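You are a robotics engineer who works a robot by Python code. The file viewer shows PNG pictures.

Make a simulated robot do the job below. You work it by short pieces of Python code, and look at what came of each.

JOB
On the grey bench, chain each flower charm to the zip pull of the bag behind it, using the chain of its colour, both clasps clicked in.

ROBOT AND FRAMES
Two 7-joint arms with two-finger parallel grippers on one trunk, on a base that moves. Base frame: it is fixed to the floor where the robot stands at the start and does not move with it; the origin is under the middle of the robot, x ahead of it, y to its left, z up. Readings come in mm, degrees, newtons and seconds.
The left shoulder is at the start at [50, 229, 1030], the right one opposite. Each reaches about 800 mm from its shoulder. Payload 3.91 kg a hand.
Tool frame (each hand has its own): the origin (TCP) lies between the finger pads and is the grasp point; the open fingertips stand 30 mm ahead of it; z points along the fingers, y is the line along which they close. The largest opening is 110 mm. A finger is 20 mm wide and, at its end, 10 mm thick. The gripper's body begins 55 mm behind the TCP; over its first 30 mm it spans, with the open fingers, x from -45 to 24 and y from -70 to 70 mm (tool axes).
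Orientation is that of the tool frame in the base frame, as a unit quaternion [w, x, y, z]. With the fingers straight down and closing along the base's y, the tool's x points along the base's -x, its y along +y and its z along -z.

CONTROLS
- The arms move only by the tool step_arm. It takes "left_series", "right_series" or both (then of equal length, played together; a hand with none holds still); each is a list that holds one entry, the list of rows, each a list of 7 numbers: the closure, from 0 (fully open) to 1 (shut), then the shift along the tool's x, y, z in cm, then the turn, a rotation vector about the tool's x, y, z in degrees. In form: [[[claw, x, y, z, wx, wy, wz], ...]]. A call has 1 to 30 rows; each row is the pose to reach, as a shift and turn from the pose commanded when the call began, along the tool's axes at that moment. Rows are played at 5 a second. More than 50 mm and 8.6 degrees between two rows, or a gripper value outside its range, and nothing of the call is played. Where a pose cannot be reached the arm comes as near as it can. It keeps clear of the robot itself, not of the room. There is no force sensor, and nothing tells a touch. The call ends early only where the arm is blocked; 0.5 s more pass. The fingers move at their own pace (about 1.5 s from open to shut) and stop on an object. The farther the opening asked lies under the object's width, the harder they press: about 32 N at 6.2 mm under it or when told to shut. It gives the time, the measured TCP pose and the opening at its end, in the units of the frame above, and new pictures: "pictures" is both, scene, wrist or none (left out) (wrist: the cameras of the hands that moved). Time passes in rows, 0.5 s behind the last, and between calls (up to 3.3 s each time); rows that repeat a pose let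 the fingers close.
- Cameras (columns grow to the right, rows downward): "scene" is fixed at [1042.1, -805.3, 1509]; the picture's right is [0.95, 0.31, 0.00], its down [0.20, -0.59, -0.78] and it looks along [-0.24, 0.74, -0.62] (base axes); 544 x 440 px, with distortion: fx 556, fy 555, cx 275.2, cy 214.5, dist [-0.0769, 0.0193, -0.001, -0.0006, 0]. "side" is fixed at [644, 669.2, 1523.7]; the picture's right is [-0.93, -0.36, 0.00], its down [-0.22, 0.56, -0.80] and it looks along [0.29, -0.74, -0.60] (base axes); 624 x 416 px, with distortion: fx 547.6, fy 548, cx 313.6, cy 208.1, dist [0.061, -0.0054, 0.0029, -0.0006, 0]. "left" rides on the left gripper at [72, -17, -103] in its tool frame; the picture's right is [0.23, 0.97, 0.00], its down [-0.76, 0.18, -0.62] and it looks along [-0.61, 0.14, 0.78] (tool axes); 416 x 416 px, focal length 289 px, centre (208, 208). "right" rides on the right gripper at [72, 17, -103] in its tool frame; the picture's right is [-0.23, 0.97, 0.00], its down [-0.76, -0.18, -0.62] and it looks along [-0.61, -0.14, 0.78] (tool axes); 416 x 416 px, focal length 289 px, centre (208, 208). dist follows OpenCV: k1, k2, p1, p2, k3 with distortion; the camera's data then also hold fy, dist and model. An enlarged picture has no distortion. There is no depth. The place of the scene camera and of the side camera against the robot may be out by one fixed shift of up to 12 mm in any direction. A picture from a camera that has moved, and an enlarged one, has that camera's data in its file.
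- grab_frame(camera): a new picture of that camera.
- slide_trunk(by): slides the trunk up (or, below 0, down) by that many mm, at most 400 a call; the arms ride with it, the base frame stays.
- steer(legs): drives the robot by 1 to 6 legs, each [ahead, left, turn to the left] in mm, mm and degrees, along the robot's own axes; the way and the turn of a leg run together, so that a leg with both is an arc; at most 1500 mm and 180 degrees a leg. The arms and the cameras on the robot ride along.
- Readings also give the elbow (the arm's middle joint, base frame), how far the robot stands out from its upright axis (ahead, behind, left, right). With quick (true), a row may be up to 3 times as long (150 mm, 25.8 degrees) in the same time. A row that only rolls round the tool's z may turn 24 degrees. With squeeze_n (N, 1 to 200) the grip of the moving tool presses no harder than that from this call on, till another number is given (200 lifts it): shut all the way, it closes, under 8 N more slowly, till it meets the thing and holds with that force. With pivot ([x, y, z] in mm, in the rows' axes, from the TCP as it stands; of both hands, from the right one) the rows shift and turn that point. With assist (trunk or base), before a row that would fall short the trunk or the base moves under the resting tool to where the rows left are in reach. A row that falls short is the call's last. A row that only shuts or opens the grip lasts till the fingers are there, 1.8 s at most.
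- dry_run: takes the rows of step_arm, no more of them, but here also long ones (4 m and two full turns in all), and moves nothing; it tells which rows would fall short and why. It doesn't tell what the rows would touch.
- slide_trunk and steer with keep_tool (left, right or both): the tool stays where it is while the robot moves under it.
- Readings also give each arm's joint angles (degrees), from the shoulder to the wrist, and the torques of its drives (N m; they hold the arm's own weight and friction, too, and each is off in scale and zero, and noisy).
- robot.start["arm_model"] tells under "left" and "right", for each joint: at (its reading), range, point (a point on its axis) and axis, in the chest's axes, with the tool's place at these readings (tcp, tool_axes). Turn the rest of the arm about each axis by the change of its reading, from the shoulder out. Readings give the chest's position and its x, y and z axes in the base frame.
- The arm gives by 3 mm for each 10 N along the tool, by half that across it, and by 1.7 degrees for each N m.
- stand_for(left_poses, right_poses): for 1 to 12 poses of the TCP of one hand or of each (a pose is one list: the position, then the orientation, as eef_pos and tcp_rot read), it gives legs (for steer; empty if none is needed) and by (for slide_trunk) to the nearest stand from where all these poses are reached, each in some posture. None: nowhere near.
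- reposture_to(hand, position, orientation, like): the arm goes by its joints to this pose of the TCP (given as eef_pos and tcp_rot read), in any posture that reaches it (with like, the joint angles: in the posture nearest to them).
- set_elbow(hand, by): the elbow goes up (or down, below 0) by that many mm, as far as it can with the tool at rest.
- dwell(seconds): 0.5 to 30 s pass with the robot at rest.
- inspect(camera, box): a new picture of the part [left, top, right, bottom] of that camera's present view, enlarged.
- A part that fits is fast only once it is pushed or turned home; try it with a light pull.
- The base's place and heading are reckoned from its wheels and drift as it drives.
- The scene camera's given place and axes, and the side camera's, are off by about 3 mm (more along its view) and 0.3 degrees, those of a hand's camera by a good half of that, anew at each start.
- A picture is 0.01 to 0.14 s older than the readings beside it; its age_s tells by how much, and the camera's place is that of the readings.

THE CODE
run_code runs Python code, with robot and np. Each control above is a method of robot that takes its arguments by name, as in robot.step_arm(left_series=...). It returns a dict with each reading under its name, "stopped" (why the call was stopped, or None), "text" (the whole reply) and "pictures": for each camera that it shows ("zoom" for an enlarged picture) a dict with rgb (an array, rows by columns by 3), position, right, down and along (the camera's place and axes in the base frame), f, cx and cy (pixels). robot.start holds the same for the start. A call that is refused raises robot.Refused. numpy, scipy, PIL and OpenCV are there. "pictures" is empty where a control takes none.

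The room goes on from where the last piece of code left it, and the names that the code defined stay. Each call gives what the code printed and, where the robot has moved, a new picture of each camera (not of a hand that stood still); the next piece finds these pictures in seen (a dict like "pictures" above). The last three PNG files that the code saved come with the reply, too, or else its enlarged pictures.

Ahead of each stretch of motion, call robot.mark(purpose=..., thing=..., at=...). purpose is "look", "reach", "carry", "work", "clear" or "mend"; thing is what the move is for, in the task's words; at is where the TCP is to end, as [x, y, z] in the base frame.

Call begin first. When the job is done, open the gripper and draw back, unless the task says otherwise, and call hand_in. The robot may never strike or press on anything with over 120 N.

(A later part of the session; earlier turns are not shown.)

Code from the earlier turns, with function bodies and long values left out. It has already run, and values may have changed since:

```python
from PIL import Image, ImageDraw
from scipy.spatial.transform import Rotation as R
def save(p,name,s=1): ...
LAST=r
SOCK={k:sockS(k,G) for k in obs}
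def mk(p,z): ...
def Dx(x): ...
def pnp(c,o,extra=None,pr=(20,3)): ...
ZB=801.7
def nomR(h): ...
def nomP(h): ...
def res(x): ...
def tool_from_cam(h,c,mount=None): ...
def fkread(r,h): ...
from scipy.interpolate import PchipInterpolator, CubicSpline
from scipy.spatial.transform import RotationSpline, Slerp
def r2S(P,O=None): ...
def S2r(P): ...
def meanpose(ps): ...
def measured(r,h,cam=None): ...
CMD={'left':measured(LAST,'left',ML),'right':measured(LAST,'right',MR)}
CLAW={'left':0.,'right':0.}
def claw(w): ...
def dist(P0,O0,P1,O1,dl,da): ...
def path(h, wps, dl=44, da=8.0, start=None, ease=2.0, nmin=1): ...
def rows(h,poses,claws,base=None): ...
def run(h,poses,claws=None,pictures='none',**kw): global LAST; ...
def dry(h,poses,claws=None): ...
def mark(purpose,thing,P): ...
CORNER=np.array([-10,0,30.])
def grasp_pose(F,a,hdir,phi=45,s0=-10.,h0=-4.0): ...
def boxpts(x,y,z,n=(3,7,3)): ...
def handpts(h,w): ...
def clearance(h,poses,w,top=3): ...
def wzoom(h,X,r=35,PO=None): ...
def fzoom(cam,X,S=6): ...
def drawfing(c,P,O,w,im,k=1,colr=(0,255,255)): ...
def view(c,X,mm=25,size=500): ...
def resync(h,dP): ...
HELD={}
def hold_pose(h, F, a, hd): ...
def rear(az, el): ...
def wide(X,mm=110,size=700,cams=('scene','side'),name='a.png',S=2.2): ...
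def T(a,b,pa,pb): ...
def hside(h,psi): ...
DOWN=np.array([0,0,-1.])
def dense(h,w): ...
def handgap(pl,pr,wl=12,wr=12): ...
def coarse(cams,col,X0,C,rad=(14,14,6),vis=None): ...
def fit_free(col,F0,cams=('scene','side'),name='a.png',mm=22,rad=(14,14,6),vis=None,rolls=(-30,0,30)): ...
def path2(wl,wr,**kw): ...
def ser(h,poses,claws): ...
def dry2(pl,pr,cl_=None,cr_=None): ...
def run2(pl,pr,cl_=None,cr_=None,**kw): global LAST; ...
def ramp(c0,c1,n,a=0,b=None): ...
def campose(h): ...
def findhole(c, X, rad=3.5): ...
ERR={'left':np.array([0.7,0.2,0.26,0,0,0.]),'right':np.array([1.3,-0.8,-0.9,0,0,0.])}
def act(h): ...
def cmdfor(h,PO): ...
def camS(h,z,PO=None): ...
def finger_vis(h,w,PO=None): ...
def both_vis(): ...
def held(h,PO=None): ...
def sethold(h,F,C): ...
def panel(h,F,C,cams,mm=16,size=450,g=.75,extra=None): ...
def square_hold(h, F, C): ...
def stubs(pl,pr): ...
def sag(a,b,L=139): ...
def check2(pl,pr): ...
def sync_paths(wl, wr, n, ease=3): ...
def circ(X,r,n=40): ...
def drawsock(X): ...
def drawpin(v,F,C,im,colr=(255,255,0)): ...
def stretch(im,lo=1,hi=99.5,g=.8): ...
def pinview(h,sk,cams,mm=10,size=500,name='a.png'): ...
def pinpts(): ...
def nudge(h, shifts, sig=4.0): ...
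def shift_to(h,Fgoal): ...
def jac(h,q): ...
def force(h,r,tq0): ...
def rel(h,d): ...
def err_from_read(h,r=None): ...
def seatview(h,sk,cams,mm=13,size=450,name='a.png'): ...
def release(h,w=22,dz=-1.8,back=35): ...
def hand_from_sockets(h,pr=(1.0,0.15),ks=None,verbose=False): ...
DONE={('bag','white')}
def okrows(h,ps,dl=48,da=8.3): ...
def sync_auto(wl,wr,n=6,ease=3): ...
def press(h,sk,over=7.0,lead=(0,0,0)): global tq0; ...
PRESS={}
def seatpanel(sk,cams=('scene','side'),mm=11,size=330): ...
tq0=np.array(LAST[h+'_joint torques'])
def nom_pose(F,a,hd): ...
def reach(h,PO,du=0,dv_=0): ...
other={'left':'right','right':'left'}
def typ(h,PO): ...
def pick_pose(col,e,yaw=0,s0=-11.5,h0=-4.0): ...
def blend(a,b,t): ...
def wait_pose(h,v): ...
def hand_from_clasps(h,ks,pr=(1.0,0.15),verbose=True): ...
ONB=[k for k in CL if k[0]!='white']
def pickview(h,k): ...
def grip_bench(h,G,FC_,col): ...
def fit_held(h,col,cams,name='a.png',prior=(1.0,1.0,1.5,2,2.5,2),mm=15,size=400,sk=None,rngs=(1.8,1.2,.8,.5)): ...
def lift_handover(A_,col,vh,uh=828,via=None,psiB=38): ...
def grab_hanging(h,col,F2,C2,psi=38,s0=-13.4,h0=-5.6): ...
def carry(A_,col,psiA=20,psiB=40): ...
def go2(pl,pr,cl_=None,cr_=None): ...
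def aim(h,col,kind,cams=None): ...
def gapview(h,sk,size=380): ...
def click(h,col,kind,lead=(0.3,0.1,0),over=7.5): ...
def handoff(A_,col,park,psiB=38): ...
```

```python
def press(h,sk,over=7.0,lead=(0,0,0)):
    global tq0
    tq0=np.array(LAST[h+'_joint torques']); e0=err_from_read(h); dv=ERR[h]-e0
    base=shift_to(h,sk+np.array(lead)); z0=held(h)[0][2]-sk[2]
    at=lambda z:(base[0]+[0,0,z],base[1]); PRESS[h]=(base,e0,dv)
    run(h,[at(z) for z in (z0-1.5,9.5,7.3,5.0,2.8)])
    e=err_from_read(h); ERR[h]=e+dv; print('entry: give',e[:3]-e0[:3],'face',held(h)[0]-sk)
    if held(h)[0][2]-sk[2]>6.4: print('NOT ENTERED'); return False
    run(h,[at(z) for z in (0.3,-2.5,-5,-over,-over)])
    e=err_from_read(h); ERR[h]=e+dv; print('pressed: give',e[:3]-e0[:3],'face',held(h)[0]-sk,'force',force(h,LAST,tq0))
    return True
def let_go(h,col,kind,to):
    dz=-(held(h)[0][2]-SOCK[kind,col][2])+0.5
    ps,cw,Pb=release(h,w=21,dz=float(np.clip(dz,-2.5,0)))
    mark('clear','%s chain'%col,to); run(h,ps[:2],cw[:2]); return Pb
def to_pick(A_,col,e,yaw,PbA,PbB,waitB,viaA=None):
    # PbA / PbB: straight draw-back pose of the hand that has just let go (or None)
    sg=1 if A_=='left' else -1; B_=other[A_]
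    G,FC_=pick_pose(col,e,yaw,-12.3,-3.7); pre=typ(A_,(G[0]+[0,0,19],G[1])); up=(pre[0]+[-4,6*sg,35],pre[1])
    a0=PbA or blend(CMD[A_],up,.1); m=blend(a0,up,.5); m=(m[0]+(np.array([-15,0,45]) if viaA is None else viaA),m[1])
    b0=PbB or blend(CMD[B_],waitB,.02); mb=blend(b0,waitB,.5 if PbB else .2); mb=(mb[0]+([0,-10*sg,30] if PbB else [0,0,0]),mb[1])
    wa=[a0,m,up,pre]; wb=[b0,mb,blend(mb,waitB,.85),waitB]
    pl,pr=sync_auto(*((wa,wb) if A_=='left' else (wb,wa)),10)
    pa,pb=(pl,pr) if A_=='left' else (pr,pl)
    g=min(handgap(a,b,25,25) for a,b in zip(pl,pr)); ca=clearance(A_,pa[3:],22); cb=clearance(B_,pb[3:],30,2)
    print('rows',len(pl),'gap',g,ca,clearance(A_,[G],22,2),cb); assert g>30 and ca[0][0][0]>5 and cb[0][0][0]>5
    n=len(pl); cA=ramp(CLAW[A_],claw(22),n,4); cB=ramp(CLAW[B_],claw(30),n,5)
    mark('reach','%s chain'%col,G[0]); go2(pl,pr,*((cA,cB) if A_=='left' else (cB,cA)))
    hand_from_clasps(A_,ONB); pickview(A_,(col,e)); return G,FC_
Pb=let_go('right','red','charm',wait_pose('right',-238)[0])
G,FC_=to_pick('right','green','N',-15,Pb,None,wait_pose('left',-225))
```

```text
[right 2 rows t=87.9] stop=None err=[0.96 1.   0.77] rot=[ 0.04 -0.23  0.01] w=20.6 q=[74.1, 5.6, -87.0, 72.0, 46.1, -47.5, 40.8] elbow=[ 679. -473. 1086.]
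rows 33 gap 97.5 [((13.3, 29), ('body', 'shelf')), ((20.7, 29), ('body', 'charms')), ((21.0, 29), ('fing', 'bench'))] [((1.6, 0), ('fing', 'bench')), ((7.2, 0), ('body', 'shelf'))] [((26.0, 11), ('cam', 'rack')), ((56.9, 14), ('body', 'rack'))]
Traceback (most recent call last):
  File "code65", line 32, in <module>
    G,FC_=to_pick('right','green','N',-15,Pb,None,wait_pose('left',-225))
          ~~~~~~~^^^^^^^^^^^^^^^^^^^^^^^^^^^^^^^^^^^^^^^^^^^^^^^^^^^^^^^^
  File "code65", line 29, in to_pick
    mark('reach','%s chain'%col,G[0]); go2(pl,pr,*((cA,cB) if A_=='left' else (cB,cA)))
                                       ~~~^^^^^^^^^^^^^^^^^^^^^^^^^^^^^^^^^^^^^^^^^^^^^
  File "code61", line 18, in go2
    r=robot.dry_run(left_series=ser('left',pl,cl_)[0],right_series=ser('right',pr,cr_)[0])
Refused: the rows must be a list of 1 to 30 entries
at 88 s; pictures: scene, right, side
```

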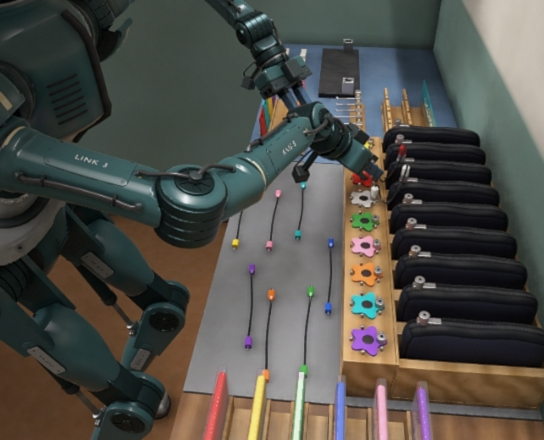

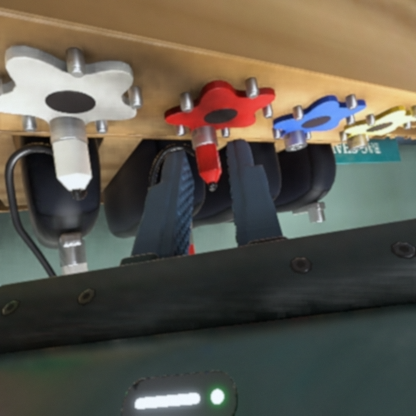

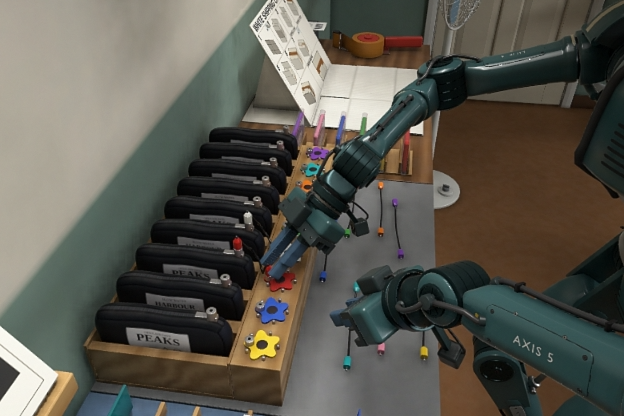

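```python
def sync_auto(wl,wr,n=6,ease=3):
    WL=[CMD['left']]+wl; WR=[CMD['right']]+wr
    t=np.r_[0,np.cumsum([max(.3,dist(*WL[i],*WL[i+1],44,8),dist(*WR[i],*WR[i+1],44,8)) for i in range(len(wl))])]; t/=t[-1]
    tt=np.linspace(0,1,600); fs=[]; d=np.zeros(599)
    for W in(WL,WR):
        pi=PchipInterpolator(t,np.array([p for p,o in W])); Rs=R.from_matrix(np.array([o for p,o in W]))
        q=Rs.as_quat()
        for i in range(1,len(q)):
            if q[i]@q[i-1]<0: q[i]*=-1
        qi=PchipInterpolator(t,q); fs.append((pi,qi)); Oo=R.from_quat(qi(tt))
        d=np.maximum(d,np.maximum(np.linalg.norm(np.diff(pi(tt),axis=0),axis=1)/45,np.degrees((Oo[1:]*Oo[:-1].inv()).magnitude())/8.1))
    s=np.r_[0,np.cumsum(d+1e-9)]
    while True:
        k=np.arange(n)+.5; v=np.minimum(1,np.minimum(k,n-k)/ease)
        if v.sum()>=s[-1]:
            tq=np.clip(np.interp(np.cumsum(v)/v.sum()*s[-1],s,tt),0,1); tq[-1]=1
            pl,pr=[[(pi(x),R.from_quat(qi(x)).as_matrix()) for x in tq] for pi,qi in fs]
            if okrows('left',pl) and okrows('right',pr): return pl,pr
        n+=1
G,FC_=to_pick('right','green','N',-15,Pb,None,wait_pose('left',-225))
```

```text
rows 25 gap 97.7 [((13.3, 21), ('body', 'shelf')), ((20.7, 21), ('body', 'charms')), ((21.0, 21), ('fing', 'bench'))] [((1.6, 0), ('fing', 'bench')), ((7.2, 0), ('body', 'shelf'))] [((26.0, 7), ('cam', 'rack')), ((56.9, 9), ('body', 'rack'))]
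[left 25 rows t=93.4] stop=None err=[ 0.85 -0.82 -0.11] rot=[ 0.07 -0.09  0.21] w=29.5 q=[91.9, 58.7, -115.2, 122.1, 41.7, -33.4, 51.2] elbow=[ 554.  252. 1166.]
[right 25 rows t=93.4] stop=None err=[0.36 0.78 0.07] rot=[ 0.16 -0.09  0.12] w=21.1 q=[40.2, 41.6, -52.1, 91.4, 86.2, -56.0, 133.3] elbow=[ 552. -657.  992.]
[('blue', 'S'), ('green', 'N'), ('pink', 'S'), ('purple', 'N')] vision-read [ 1.36 -0.58  0.79 -0.1   0.01  0.11] ERR [ 1.94  0.15 -0.93  0.04 -0.09  0.25]
at 93 s; pictures: scene, right, left, side, a.png
```

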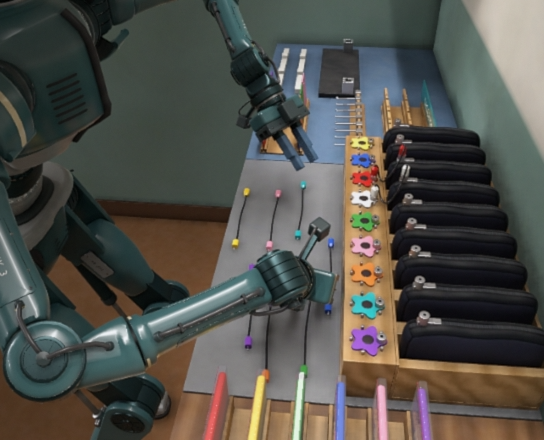

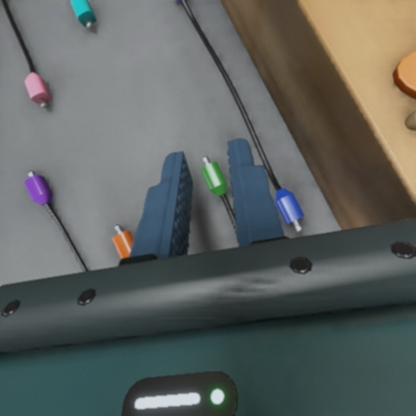

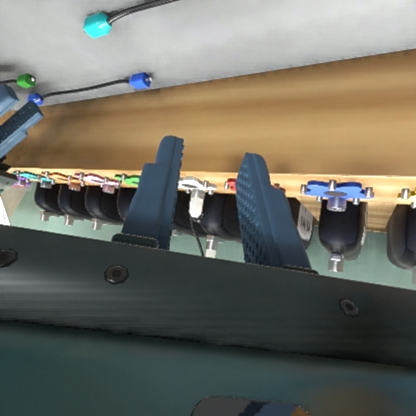

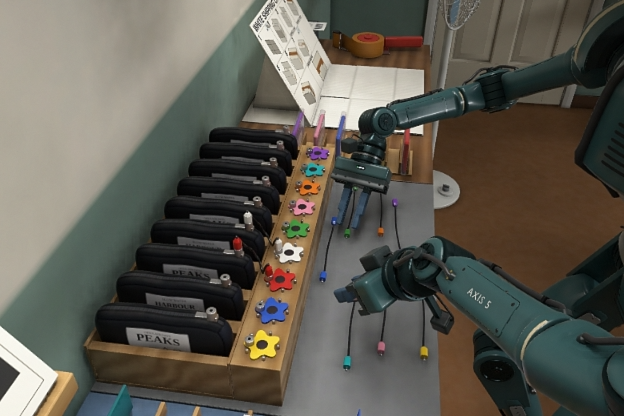

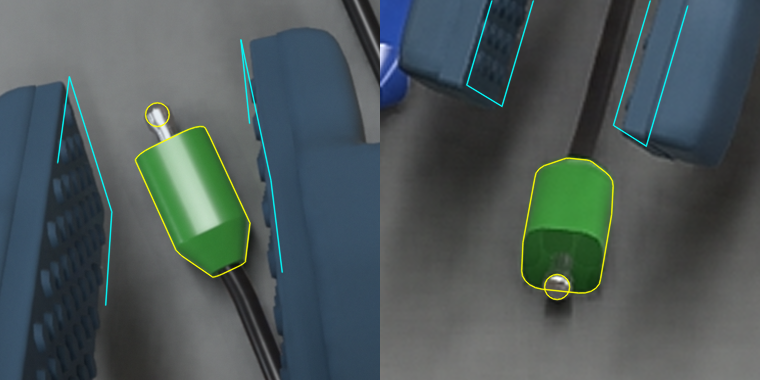

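```python
def grip_bench(h,G,FC_,col,e):
    tg=(G[0]-ERR[h][:3],G[1]); ps=path(h,[tg],dl=11)
    run(h,ps+[tg]); hand_from_clasps(h,ONB,verbose=False)
    P,O=act(h); Fh=O.T@(FC_[0]-P); want=G[1].T@(FC_[0]-G[0]); d=Fh-want; hz=(P+O@CORNER)[2]-ZB
    print('before closing',Fh,'corner above bench',round(hz,1))
    if not(34.5<Fh[2]<37.3):
        dd=FC_[1][:,2]*d[2]/.707; dd*=max(0.3,1-0.9/np.linalg.norm(dd)); tg=(tg[0]+dd,tg[1]); print('correct',dd)
        run(h,[tg,tg,tg],[CLAW[h],CLAW[h],1.])
    else: run(h,[tg],[1.])
    for k in ((col,'N'),(col,'S')):
        if k in ONB: ONB.remove(k)
    hand_from_clasps(h,ONB,verbose=False); square_hold(h,*FC_)
    fit_held(h,col,(h,'scene' if h=='left' else 'side'),prior=(0.8,0.5,1.5,0.5,1.5,1))
grip_bench('right',G,FC_,'green','N')
```

```text
[right 5 rows t=94.4] stop=None err=[ 0.12 -0.9   1.36] rot=[ 0.13 -0.05  0.16] w=21.1 q=[38.7, 41.1, -52.2, 89.5, 86.4, -54.9, 130.8] elbow=[ 547. -656.  986.]
before closing [ 1.32 -0.38 38.13] corner above bench 3.0
correct [0.53 1.93 0.  ]
[right 3 rows t=95.5] stop=None err=[ 0.66 -0.07  1.42] rot=[ 0.13 -0.06  0.14] w=9.6 q=[38.9, 40.7, -52.4, 89.3, 86.1, -54.8, 131.1] elbow=[ 549. -658.  990.]
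right held [-0.58  0.   36.11] phi 44.9
right held [-0.13  0.02 36.12] phi 45.6 lean 0.2 moved [0.1  0.32 0.31] n [21, 40]
at 96 s; pictures: scene, right, side, a.png
```

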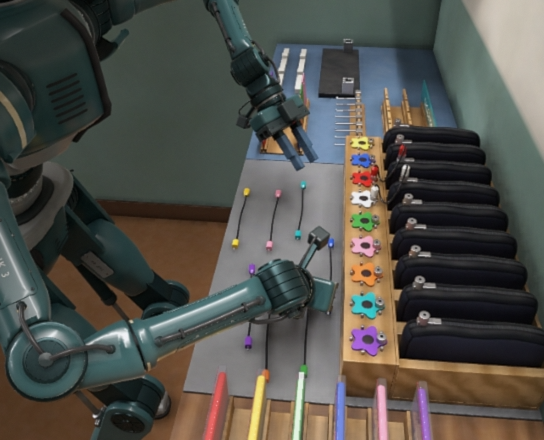

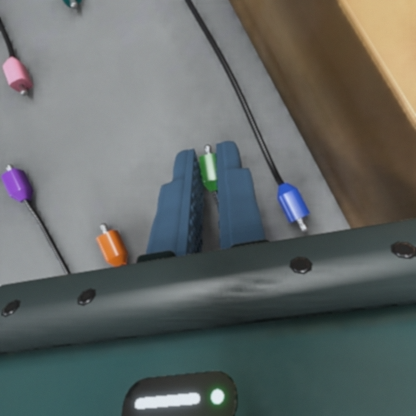

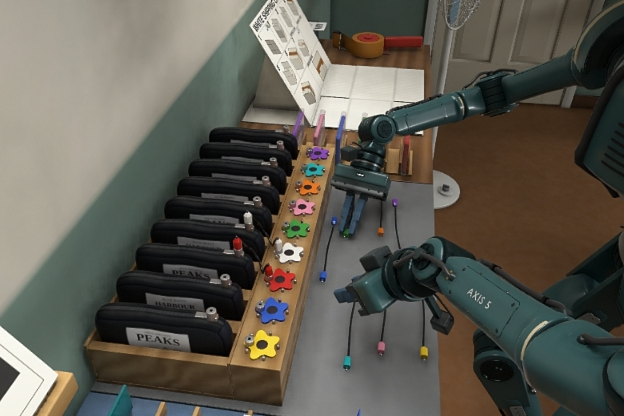

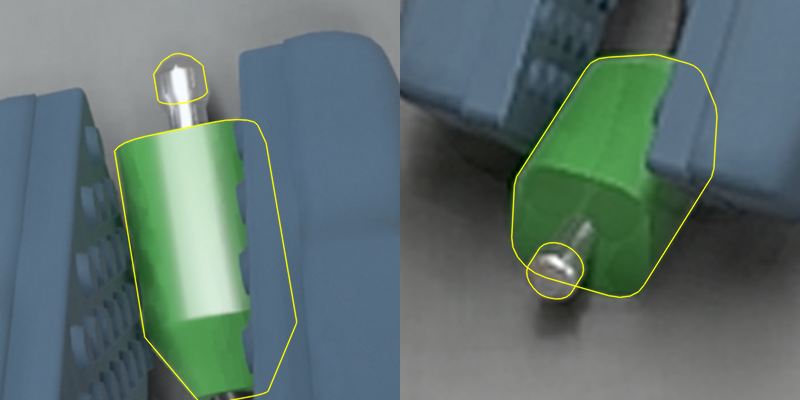

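```python
pl,pr,F2e,H,Gb=lift_handover('right','green',-240)
mark('carry','green chain',H[0]); go2(pl,pr);
```

```text
right held [-0.13  0.   36.12] phi 45.6
gap [231, 228, 215, 205, 197, 190, 181, 171, 162, 153, 144, 135, 126, 118, 109, 102, 89, 75, 64, 57, 56, 56, 56] [((27.2, 0), ('body', 'shelf')), ((31.9, 0), ('body', 'charms')), ((40.9, 0), ('fing', 'shelf'))] [((43.6, 22), ('fing', 'bench')), ((57.6, 14), ('fing', 'shelf'))]
[left 23 rows t=100.4] stop=None err=[ 0.13 -1.06 -0.69] rot=[ 0.03 -0.14  0.25] w=29.5 q=[78.0, 34.9, -108.3, 113.6, 25.5, -46.1, 69.9] elbow=[ 637.  160. 1108.]
[right 23 rows t=100.4] stop=None err=[-1.15 -1.88  1.03] rot=[ 0.08  0.1  -0.25] w=9.6 q=[80.3, 23.8, -74.2, 104.2, 66.6, -87.7, 47.5] elbow=[ 674. -569. 1125.]
at 100 s; pictures: scene, right, left, side
```

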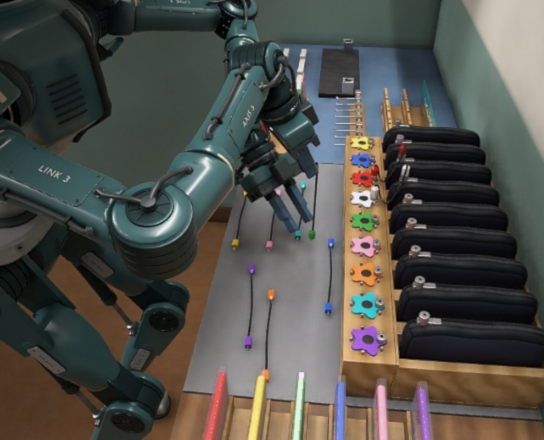

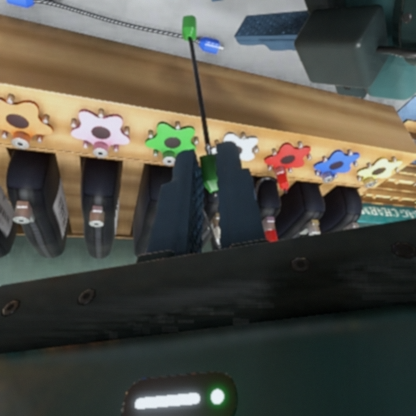

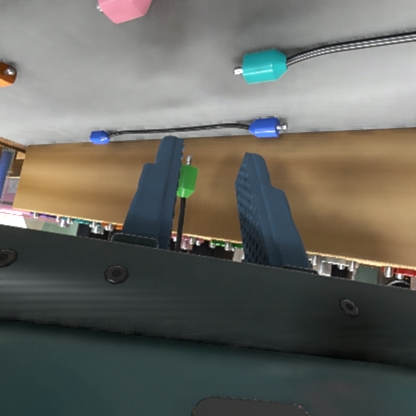

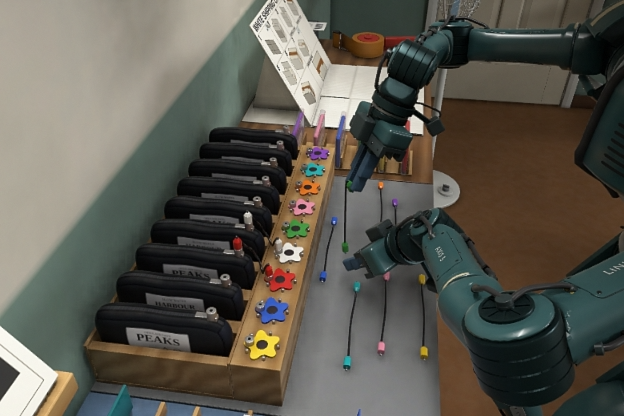

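```python
hand_from_clasps('left',ONB)
F2,C2=fit_free('green',F2e,cams=('scene','side','left'),vis=both_vis()); print(F2-F2e)
```

```text
[('blue', 'N'), ('blue', 'S'), ('teal', 'S')] vision-read [ 0.81 -0.14 -0.86  0.04  0.03  0.18] ERR [ 1.8  -0.34 -1.88  0.09 -0.1   0.4 ]
free clasp [ 833.95 -239.01  846.65] axis [-0.05  0.04 -1.  ] face az -26.5 score 180
[-3.68 -4.13  0.55]
at 102 s; pictures: a.png
```

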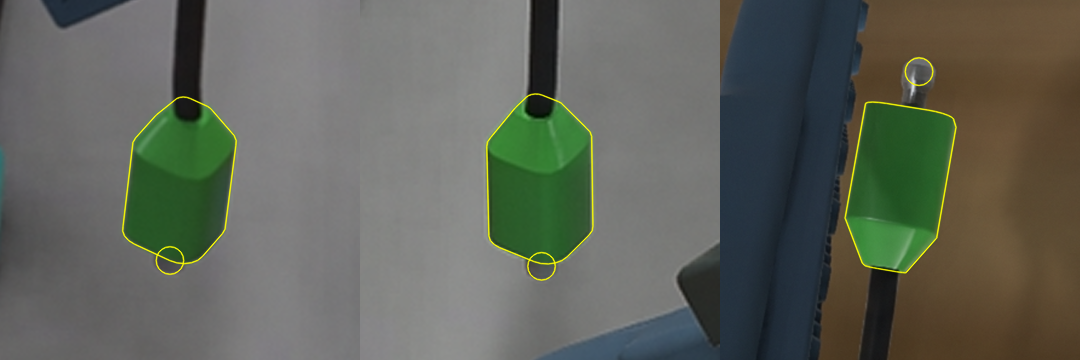

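```python
def check_both(A_,col):
    B_=other[A_]; fx={'left':'scene','right':'side'}; hand_from_sockets(A_)
    fit_held(B_,col,(B_,fx[B_],A_),name='a.png',prior=(1.2,.4,1,.4,2.5,1),size=300); square_hold(A_,*held(A_)); fit_held(A_,col,(A_,fx[A_]),name='b.png',prior=(1.2,.4,1,.4,2.5,1),size=300)
    a,b=np.array(Image.open('a.png')),np.array(Image.open('b.png')); import os; os.remove('b.png'); save(np.hstack([a,b]),'a.png')
grab_hanging('left','green',F2,C2); check_both('right','green')
```

```text
[left 6 rows t=103.1] stop=None err=[-0.95 -1.25 -0.04] rot=[ 0.02 -0.22  0.36] w=29.5 q=[81.3, 28.2, -108.1, 106.9, 35.9, -46.5, 65.7] elbow=[ 658.  124. 1121.]
before closing [ 3.94  3.67 35.63] fit moved [0.72 2.3  0.4 ]
correct [ 1.92  2.39 -0.07]
[left 3 rows t=105.1] stop=None err=[-0.1  -1.55 -0.64] rot=[-0.05 -0.13 -0.2 ] w=9.7 q=[81.5, 28.6, -108.3, 106.5, 36.6, -45.3, 64.6] elbow=[ 658.  131. 1120.]
left held [ 4.22  0.   34.92] phi 45.3
left held [ 3.64 -0.06 35.3 ] phi 44.9 lean 0.0 moved [ 0.5  -0.48  0.1 ] n [11, 4, 6]
right held [-0.13  0.   36.12] phi 45.6
right held [ 0.03 -0.05 35.82] phi 46.6 lean 0.1 moved [-0.21 -0.18  0.22] n [25, 34]
at 105 s; pictures: scene, left, side, a.png
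```

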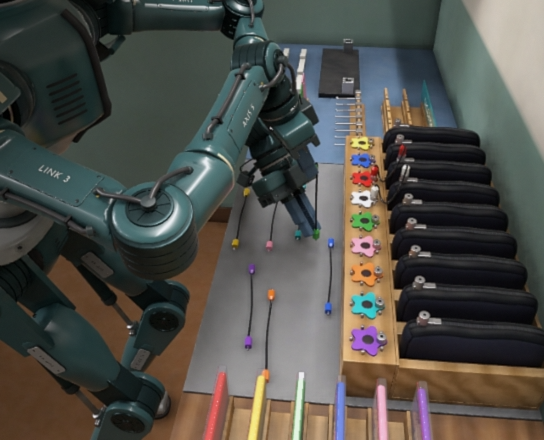

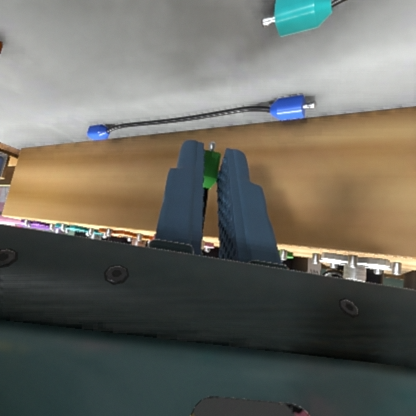

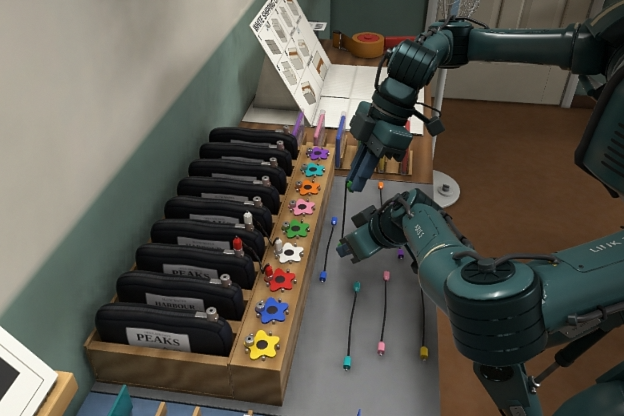

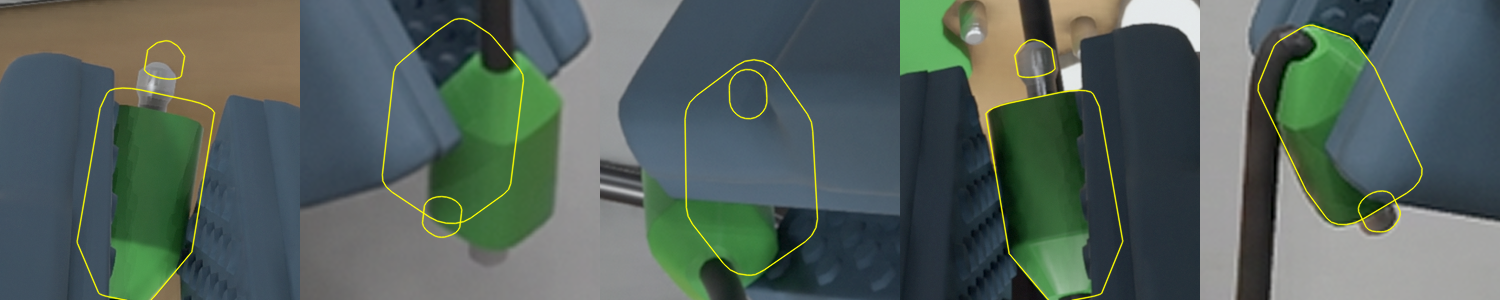

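```python
F0=held('left')[0]
F3,C3=fit_free('green',F0+[4,-3,0],cams=('scene','right','left'),rad=(5,5,2),vis=both_vis(),mm=18)
P,O=act('left'); print('in hand',O.T@(F3-P),O.T@C3[:,2],'vs first measure',F3-F2)
Fa,Ca=held('right'); print('upper stub',Fa-22*Ca[:,2])
```

```text
free clasp [ 840.01 -240.39  846.81] axis [-0.    0.01 -1.  ] face az -36.1 score 90
in hand [-0.46  0.   39.39] [0.67 0.   0.75] vs first measure [ 6.06 -1.38  0.16]
upper stub [ 833.44 -236.65 1006.67]
at 105 s; pictures: a.png
```

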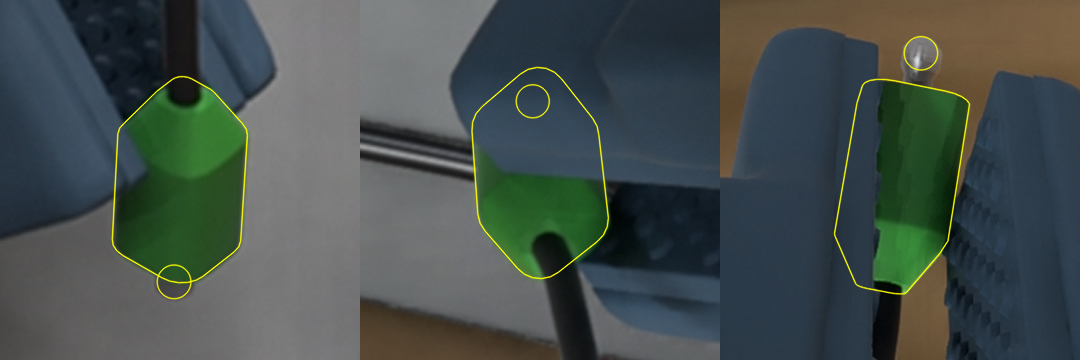

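```python
h='left'; Feq=np.array([835.0,-236.3,846.8]); d=Feq-F3; d[2]=0
G=grasp_pose(Feq,DOWN,hside(h,38),45,-13.2,-5.9); tg=(G[0]-ERR[h][:3],CMD[h][1])
mark('mend','free clasp of the green chain',G[0])
p1=rel(h,d); run(h,[rel(h,d*.5),p1,p1,p1,blend(p1,tg,.5),tg],[1,1,1,claw(22),claw(22),claw(22)])
hand_from_clasps(h,ONB,verbose=False)
Fa,Ca=fit_free('green',Feq,cams=('scene','right','left'),rad=(5,5,2),vis=both_vis(),name=None)
```

```text
[left 6 rows t=107.2] stop=None err=[-0.45 -0.86  0.28] rot=[-0.17 -0.22  0.17] w=21.7 q=[80.9, 29.0, -108.0, 107.0, 35.7, -46.0, 65.2] elbow=[ 656.  127. 1121.]
free clasp [ 834.34 -235.73  846.53] axis [-0.08  0.05 -1.  ] face az -15.8 score 148
at 108 s; pictures: scene, left, side, 549_zoom.png, 550_zoom.png, 551_zoom.png
```

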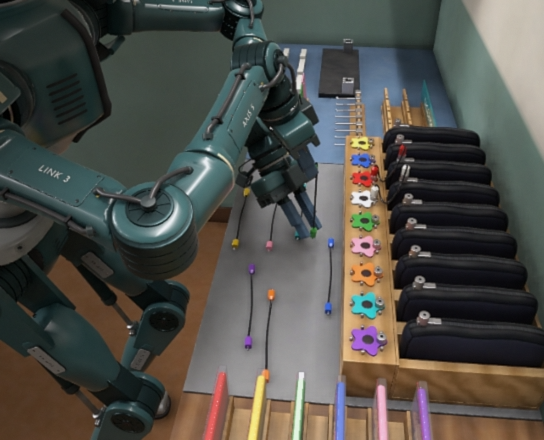

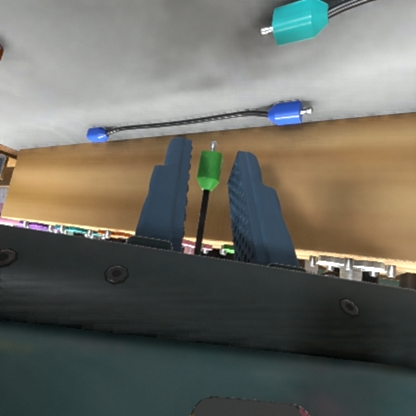

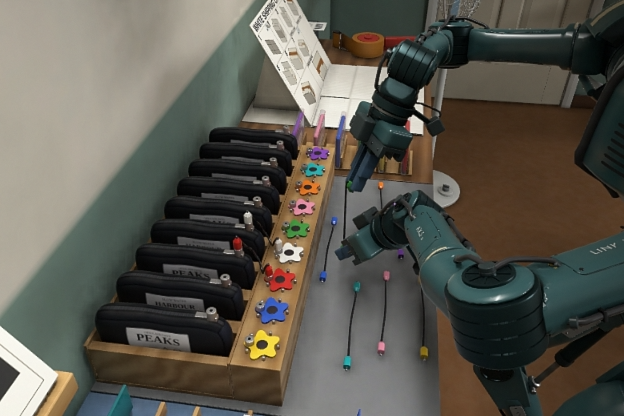

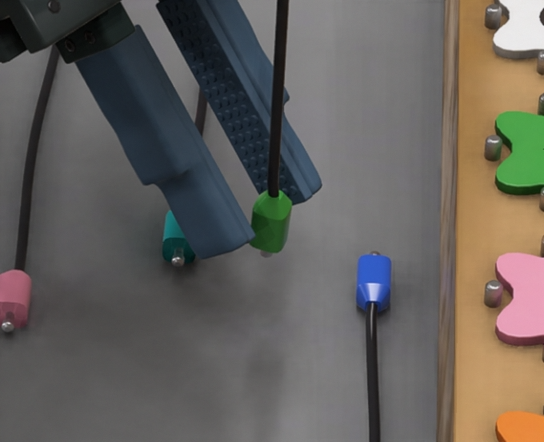

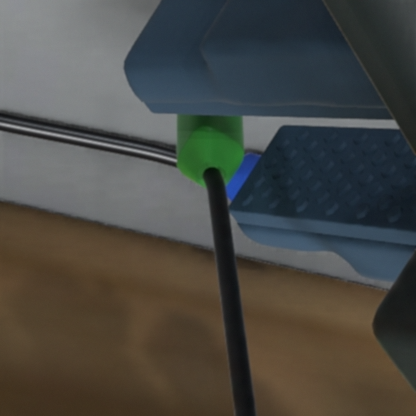

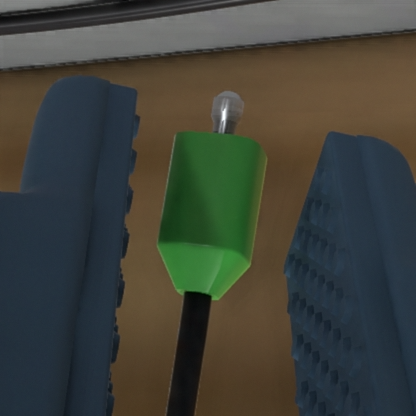

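```python
F2,C2=fit_free('green',Feq,cams=('scene','right','left'),rad=(5,5,2),vis=both_vis(),mm=18)
P,O=act('left'); print('in hand',O.T@(F2-P),'moved',F2-Fa)
```

```text
free clasp [ 834.93 -235.62  846.59] axis [-0.08  0.01 -1.  ] face az 9.7 score 155
in hand [ 1.58  0.86 35.68] moved [0.58 0.1  0.06]
at 111 s; pictures: a.png
```

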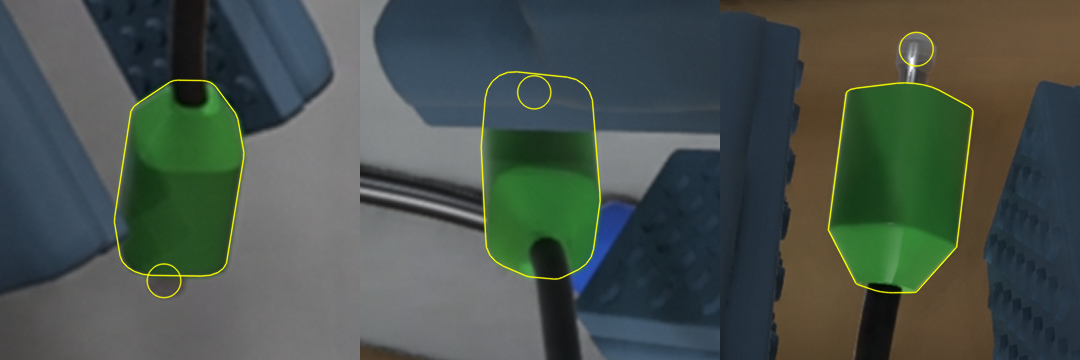

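```python
for i in range(3):
    r=robot.dwell(seconds=0.5); print(r['time_s'])
    F2,C2=fit_free('green',F2,cams=('scene','right','left'),rad=(3,3,1),vis=both_vis(),mm=18)
```

```text
111.8
free clasp [ 834.94 -235.61  846.56] axis [-0.08  0.01 -1.  ] face az 13.7 score 148
112.3
free clasp [ 834.95 -235.57  846.56] axis [-0.08  0.01 -1.  ] face az 16.2 score 151
112.9
free clasp [ 834.97 -235.57  846.58] axis [-0.08  0.01 -1.  ] face az 16.6 score 150
at 113 s; pictures: scene, side, a.png
```

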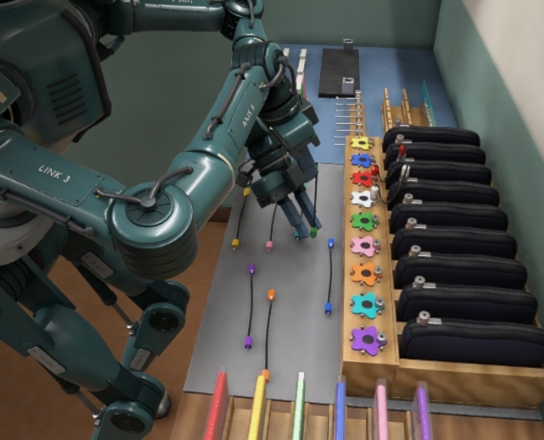

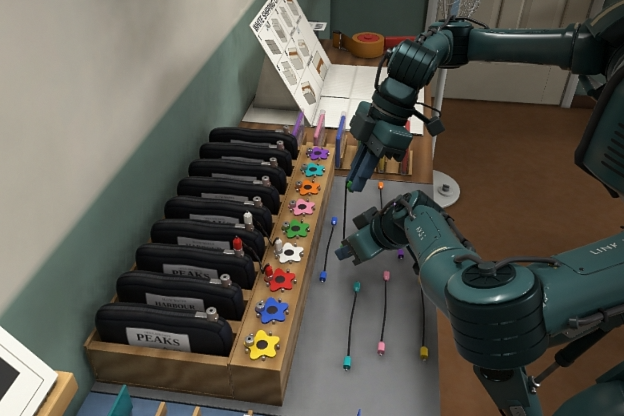

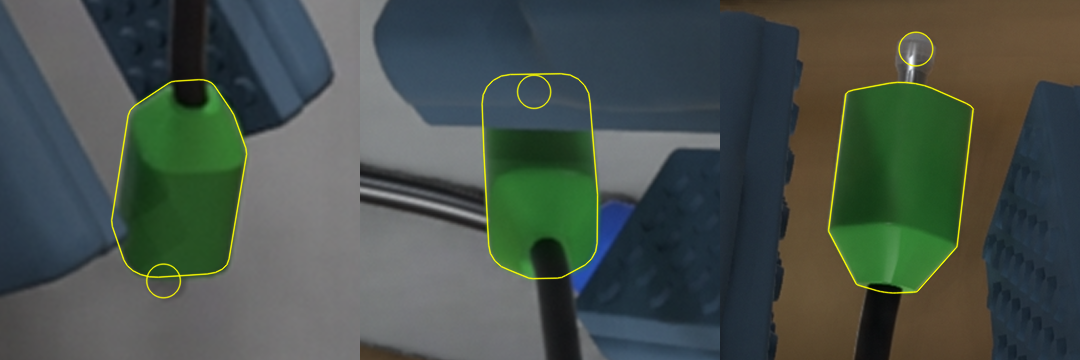

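```python
h='left'; hd=hside(h,78); a=C2[:,2]; y=np.cross(hd,DOWN); ain=a-y*(a@y)
G=grasp_pose(F2,ain,hd,45,-13.2,-5.8); tg=(G[0]-ERR[h][:3],G[1])
P0,O0=CMD[h]; piv=F2+[0,0,10]; l0=O0.T@(piv-P0); l1=tg[1].T@(piv-tg[0]); ps=[]
for t in np.cumsum([1,2,2.3,2.3,2.3,2,1])/12.9:
    O=Slerp([0,1],R.from_matrix([O0,tg[1]]))(min(t,1)).as_matrix(); ps.append((piv-O@(l0*(1-t)+l1*t),O))
print(okrows(h,ps),clearance(h,ps,24),min(handgap(p,CMD['right'],24,12) for p in ps))
mark('mend','free clasp of the green chain',G[0])
run(h,ps+[ps[-1]],claw(24))
hand_from_clasps(h,ONB,verbose=False)
F2,C2=fit_free('green',F2,cams=('scene','right','left'),rad=(3,3,1),vis=both_vis(),mm=18)
P,O=act('left'); print('in hand',O.T@(F2-P),O.T@C2[:,2])
```

```text
True [((20.3, 6), ('body', 'shelf')), ((26.3, 6), ('body', 'charms')), ((31.6, 6), ('fing', 'shelf'))] 29.4
[left 8 rows t=115.1] stop=None err=[-0.61 -0.83  0.45] rot=[0.08 0.18 0.06] w=23.6 q=[84.8, 31.3, -111.5, 90.4, 112.6, -26.4, -37.8] elbow=[ 655.  140. 1139.]
free clasp [ 835.21 -235.71  846.51] axis [-0.07  0.01 -1.  ] face az 14.9 score 160
in hand [ 2.71 -0.02 35.83] [ 0.7  -0.07  0.71]
at 115 s; pictures: scene, left, side, a.png
```

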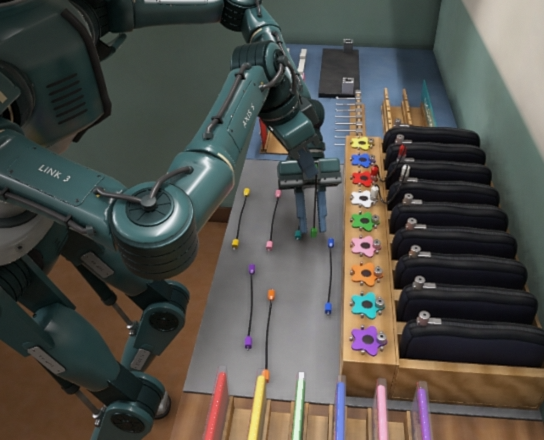

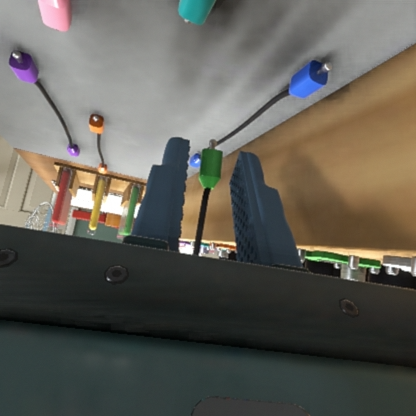

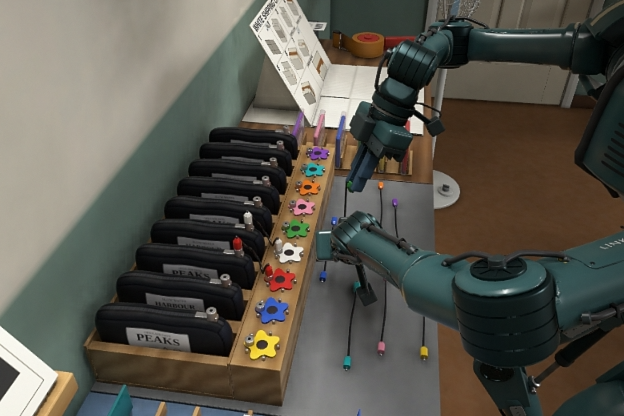

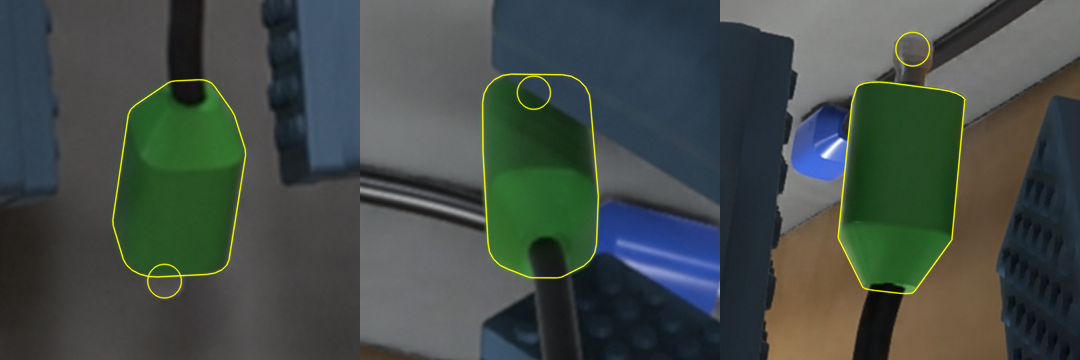

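```python
run('left',[CMD['left']],[1.]); square_hold('left',F2,C2); check_both('right','green')
```

```text
[left 1 rows t=115.7] stop=None err=[-0.81 -0.84  0.11] rot=[0.07 0.23 0.06] w=9.7 q=[84.7, 31.3, -111.5, 90.4, 112.6, -26.4, -37.8] elbow=[ 655.  140. 1139.]
left held [ 2.71  0.   35.83] phi 44.8
left held [ 2.99  0.02 35.52] phi 44.4 lean 0.2 moved [-0.07  0.41  0.03] n [25, 48, 32]
right held [ 0.03  0.   35.82] phi 46.6
right held [ 0.47 -0.05 35.39] phi 48.5 lean 0.0 moved [-0.47 -0.33  0.22] n [24, 35]
at 116 s; pictures: scene, left, side, a.png
```

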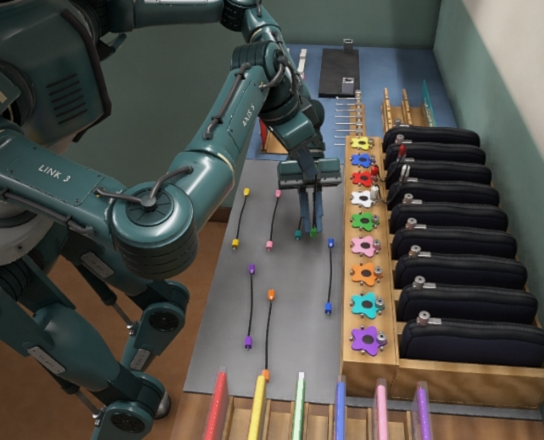

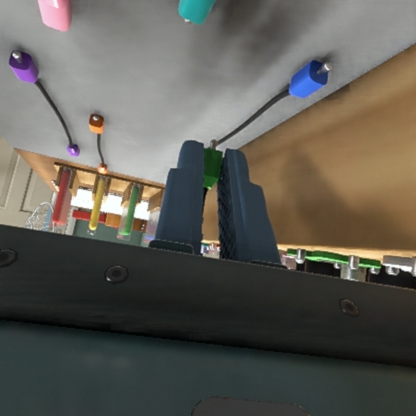

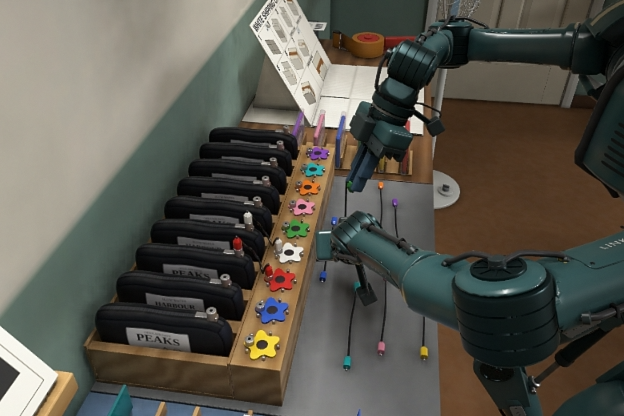

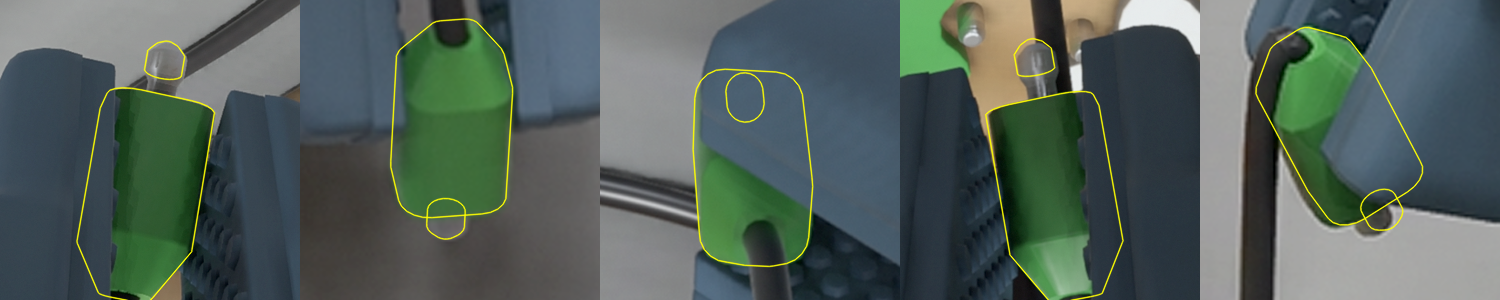

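```python
def set_held(h,x,z,phi):
    a=np.array([np.sin(np.radians(phi)),0,np.cos(np.radians(phi))]); y=np.array([0,1.,0]); HELD[h]=(np.array([x,0,z]),np.column_stack([np.cross(y,a),y,a]))
set_held('right',-0.35,36.1,45.2)
def aim(h,col,kind,cams=None):
    sk=SOCK[kind,col]; hand_from_sockets(h,verbose=True); square_hold(h,*held(h))
    fx='scene' if h=='left' else 'side'
    fit_held(h,col,cams or (h,fx),name=None,prior=(1.0,0.4,1.0,0.4,0.6,1))
    pinview(h,sk,(h,fx)+((other[h],) if kind=='bag' else ()),size=400)
def check_both(A_,col):
    B_=other[A_]; fx={'left':'scene','right':'side'}; hand_from_sockets(A_)
    fit_held(B_,col,(B_,fx[B_],A_),name='a.png',prior=(1.2,.4,1,.4,2.0,1),size=330)
def carry(A_,col,psiA=20,psiB=40):
    B_=other[A_]; sg=1 if A_=='left' else -1; bg=SOCK['bag',col]; ch=SOCK['charm',col]
    for h in(A_,B_): square_hold(h,*held(h))
    Fa=held(A_)[0]; Fb=held(B_)[0]; z=CMD[B_][1][:,2]; psi0=abs(np.degrees(np.arctan2(z[1],z[0])))
    hv=typ(A_,hold_pose(A_,bg+[0,0,14],DOWN,hside(A_,psiA)))
    W=typ(B_,hold_pose(B_,ch+[-10,-93*sg,42],DOWN,hside(B_,psiB)))
    dv=(bg[1]-Fa[1])*0.25
    wa=[hold_pose(A_,[Fa[0]+30,Fa[1]+dv+4*sg,997],rear(-28*sg,77),hside(A_,28)),(hv[0]+[-4,0,16],hv[1]),hv]
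    wb=[hold_pose(B_,[Fb[0]+8,Fb[1]+dv-50*sg,917],DOWN,hside(B_,(psiB+psi0)/2)),(W[0]+[-3,0,4],W[1]),W]
    pl,pr=sync_auto(*((wa,wb) if A_=='left' else (wb,wa)),14,3.5)
    sp=[np.linalg.norm(np.subtract(*stubs(a,b))) for a,b in zip(pl,pr)]; g=min(handgap(a,b) for a,b in zip(pl,pr))
    print('rows',len(pl),'gap',g,'span',np.round(sp).astype(int),clearance('left',pl,10,1),clearance('right',pr,10,1))
    assert max(sp)<139.5 and g>18
    mark('carry','%s chain to the zip pull'%col,hv[0]-[0,0,14]); go2(pl,pr)
    hand_from_sockets(B_); aim(A_,col,'bag')
carry('right','green')
```

```text
right held [-0.35  0.   36.1 ] phi 45.2
left held [ 2.99  0.   35.52] phi 44.4
rows 14 gap 40.8 span [134 128 119 108 101  99 101 104 107 111 114 114 113 112] [((22.6, 0), ('body', 'shelf'))] [((11.1, 13), ('fing', 'pulls'))]
[left 14 rows t=119.0] stop=None err=[ 0.62 -1.24 -0.41] rot=[ 0.21 -0.24  0.07] w=9.6 q=[103.4, 36.3, -120.6, 95.7, 75.2, -25.2, 32.0] elbow=[ 632.  168. 1224.]
[right 14 rows t=119.0] stop=None err=[ 0.08  0.65 -0.29] rot=[-0.03  0.08  0.06] w=9.5 q=[74.8, 18.5, -76.0, 80.9, 43.3, -62.6, 46.1] elbow=[ 674. -542. 1098.]
[('bag', 'green'), ('bag', 'pink')] max res 0.1 vision-read [-0.07  0.18  1.02  0.03 -0.01 -0.01]
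right held [-0.35  0.   36.1 ] phi 45.2
right held [ 0.21  0.13 35.48] phi 45.5 lean 0.0 moved [-0.83 -0.16  0.04] n [24, 37]
right head px [228. 269.] hole px [173. 133.]
side head px [614. 143.] hole px [587. 257.]
left head px [979. 275.] hole px [1021.  126.]
pin head - socket [-2.18  1.12  8.12]
at 119 s; pictures: scene, right, left, side, a.png
```

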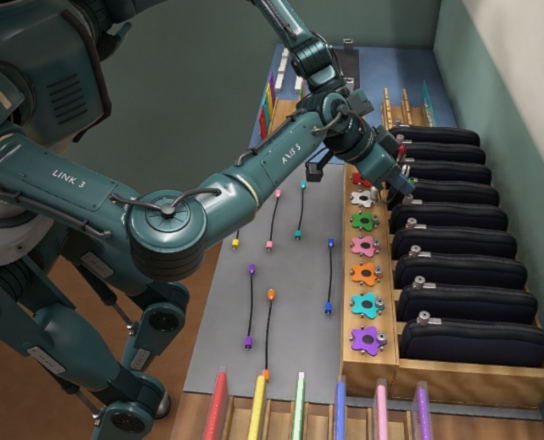

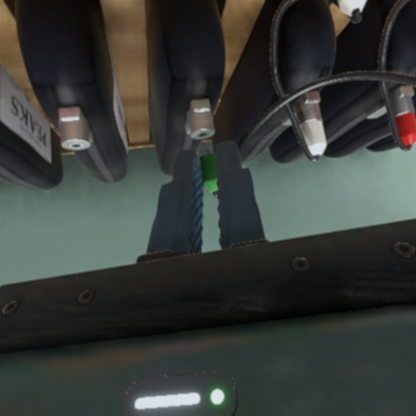

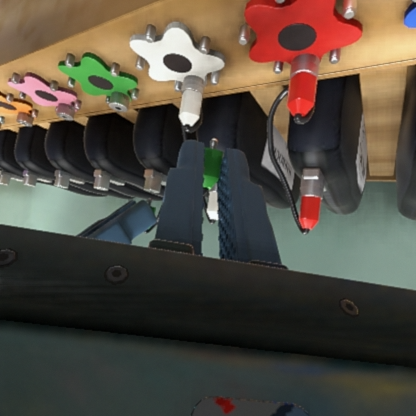

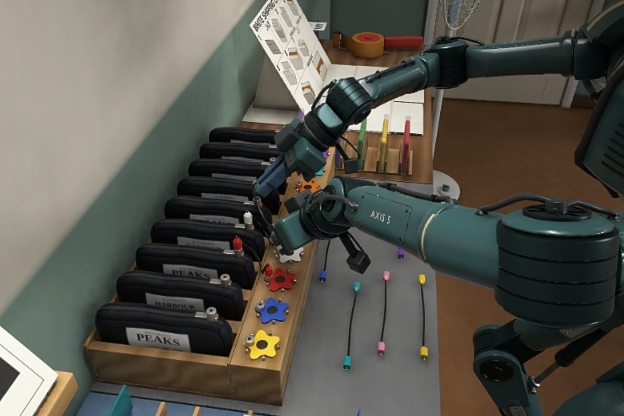

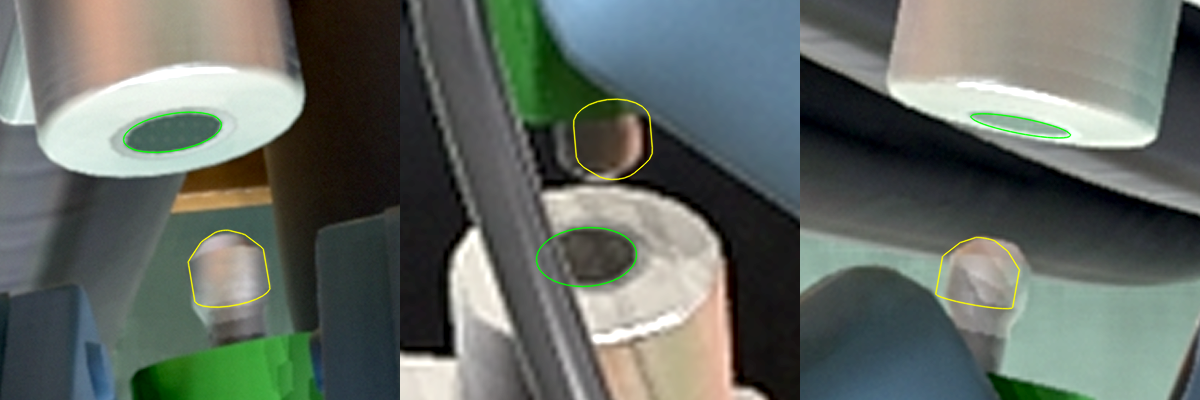

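```python
nudge('right',{'right':(0,2),'side':(-14,2),'left':(8,0)}); print(held('right')[0]-SOCK['bag','green'])
click('right','green','bag',lead=(0,0.15,0))
```

```text
nudge [ 0.61  0.08 -0.12] [-0.97 -0.01  1.78 -0.25  1.96  0.47]
[-1.53  1.21 13.5 ]
[right 5 rows t=120.3] stop=None err=[-0.34  0.36  2.51] rot=[ 0.07 -0.18  0.02] w=9.5 q=[73.9, 18.5, -76.1, 80.3, 42.5, -61.5, 46.1] elbow=[ 673. -540. 1093.]
entry: give [ 0.15 -0.22  2.44] face [ 0.26 -0.02  5.36]
[right 5 rows t=121.5] stop=None err=[-0.22  0.31  6.39] rot=[ 0.19 -0.44  0.24] w=9.5 q=[73.1, 18.6, -76.2, 80.2, 41.6, -60.6, 46.2] elbow=[ 672. -545. 1085.]
pressed: give [-0.04 -0.25  6.45] face [ 0.17  0.07 -0.79] force [ 2.93  2.43 10.39]
[right 4 rows t=122.5] stop=None err=[ 0.11 -1.62  0.31] rot=[0.05 0.17 0.06] w=9.5 q=[73.6, 18.6, -75.9, 80.2, 42.6, -61.6, 45.8] elbow=[ 674. -542. 1088.]
pulled: face [ 0.12 -1.95  2.47]
at 122 s; pictures: scene, right, side, a.png
```

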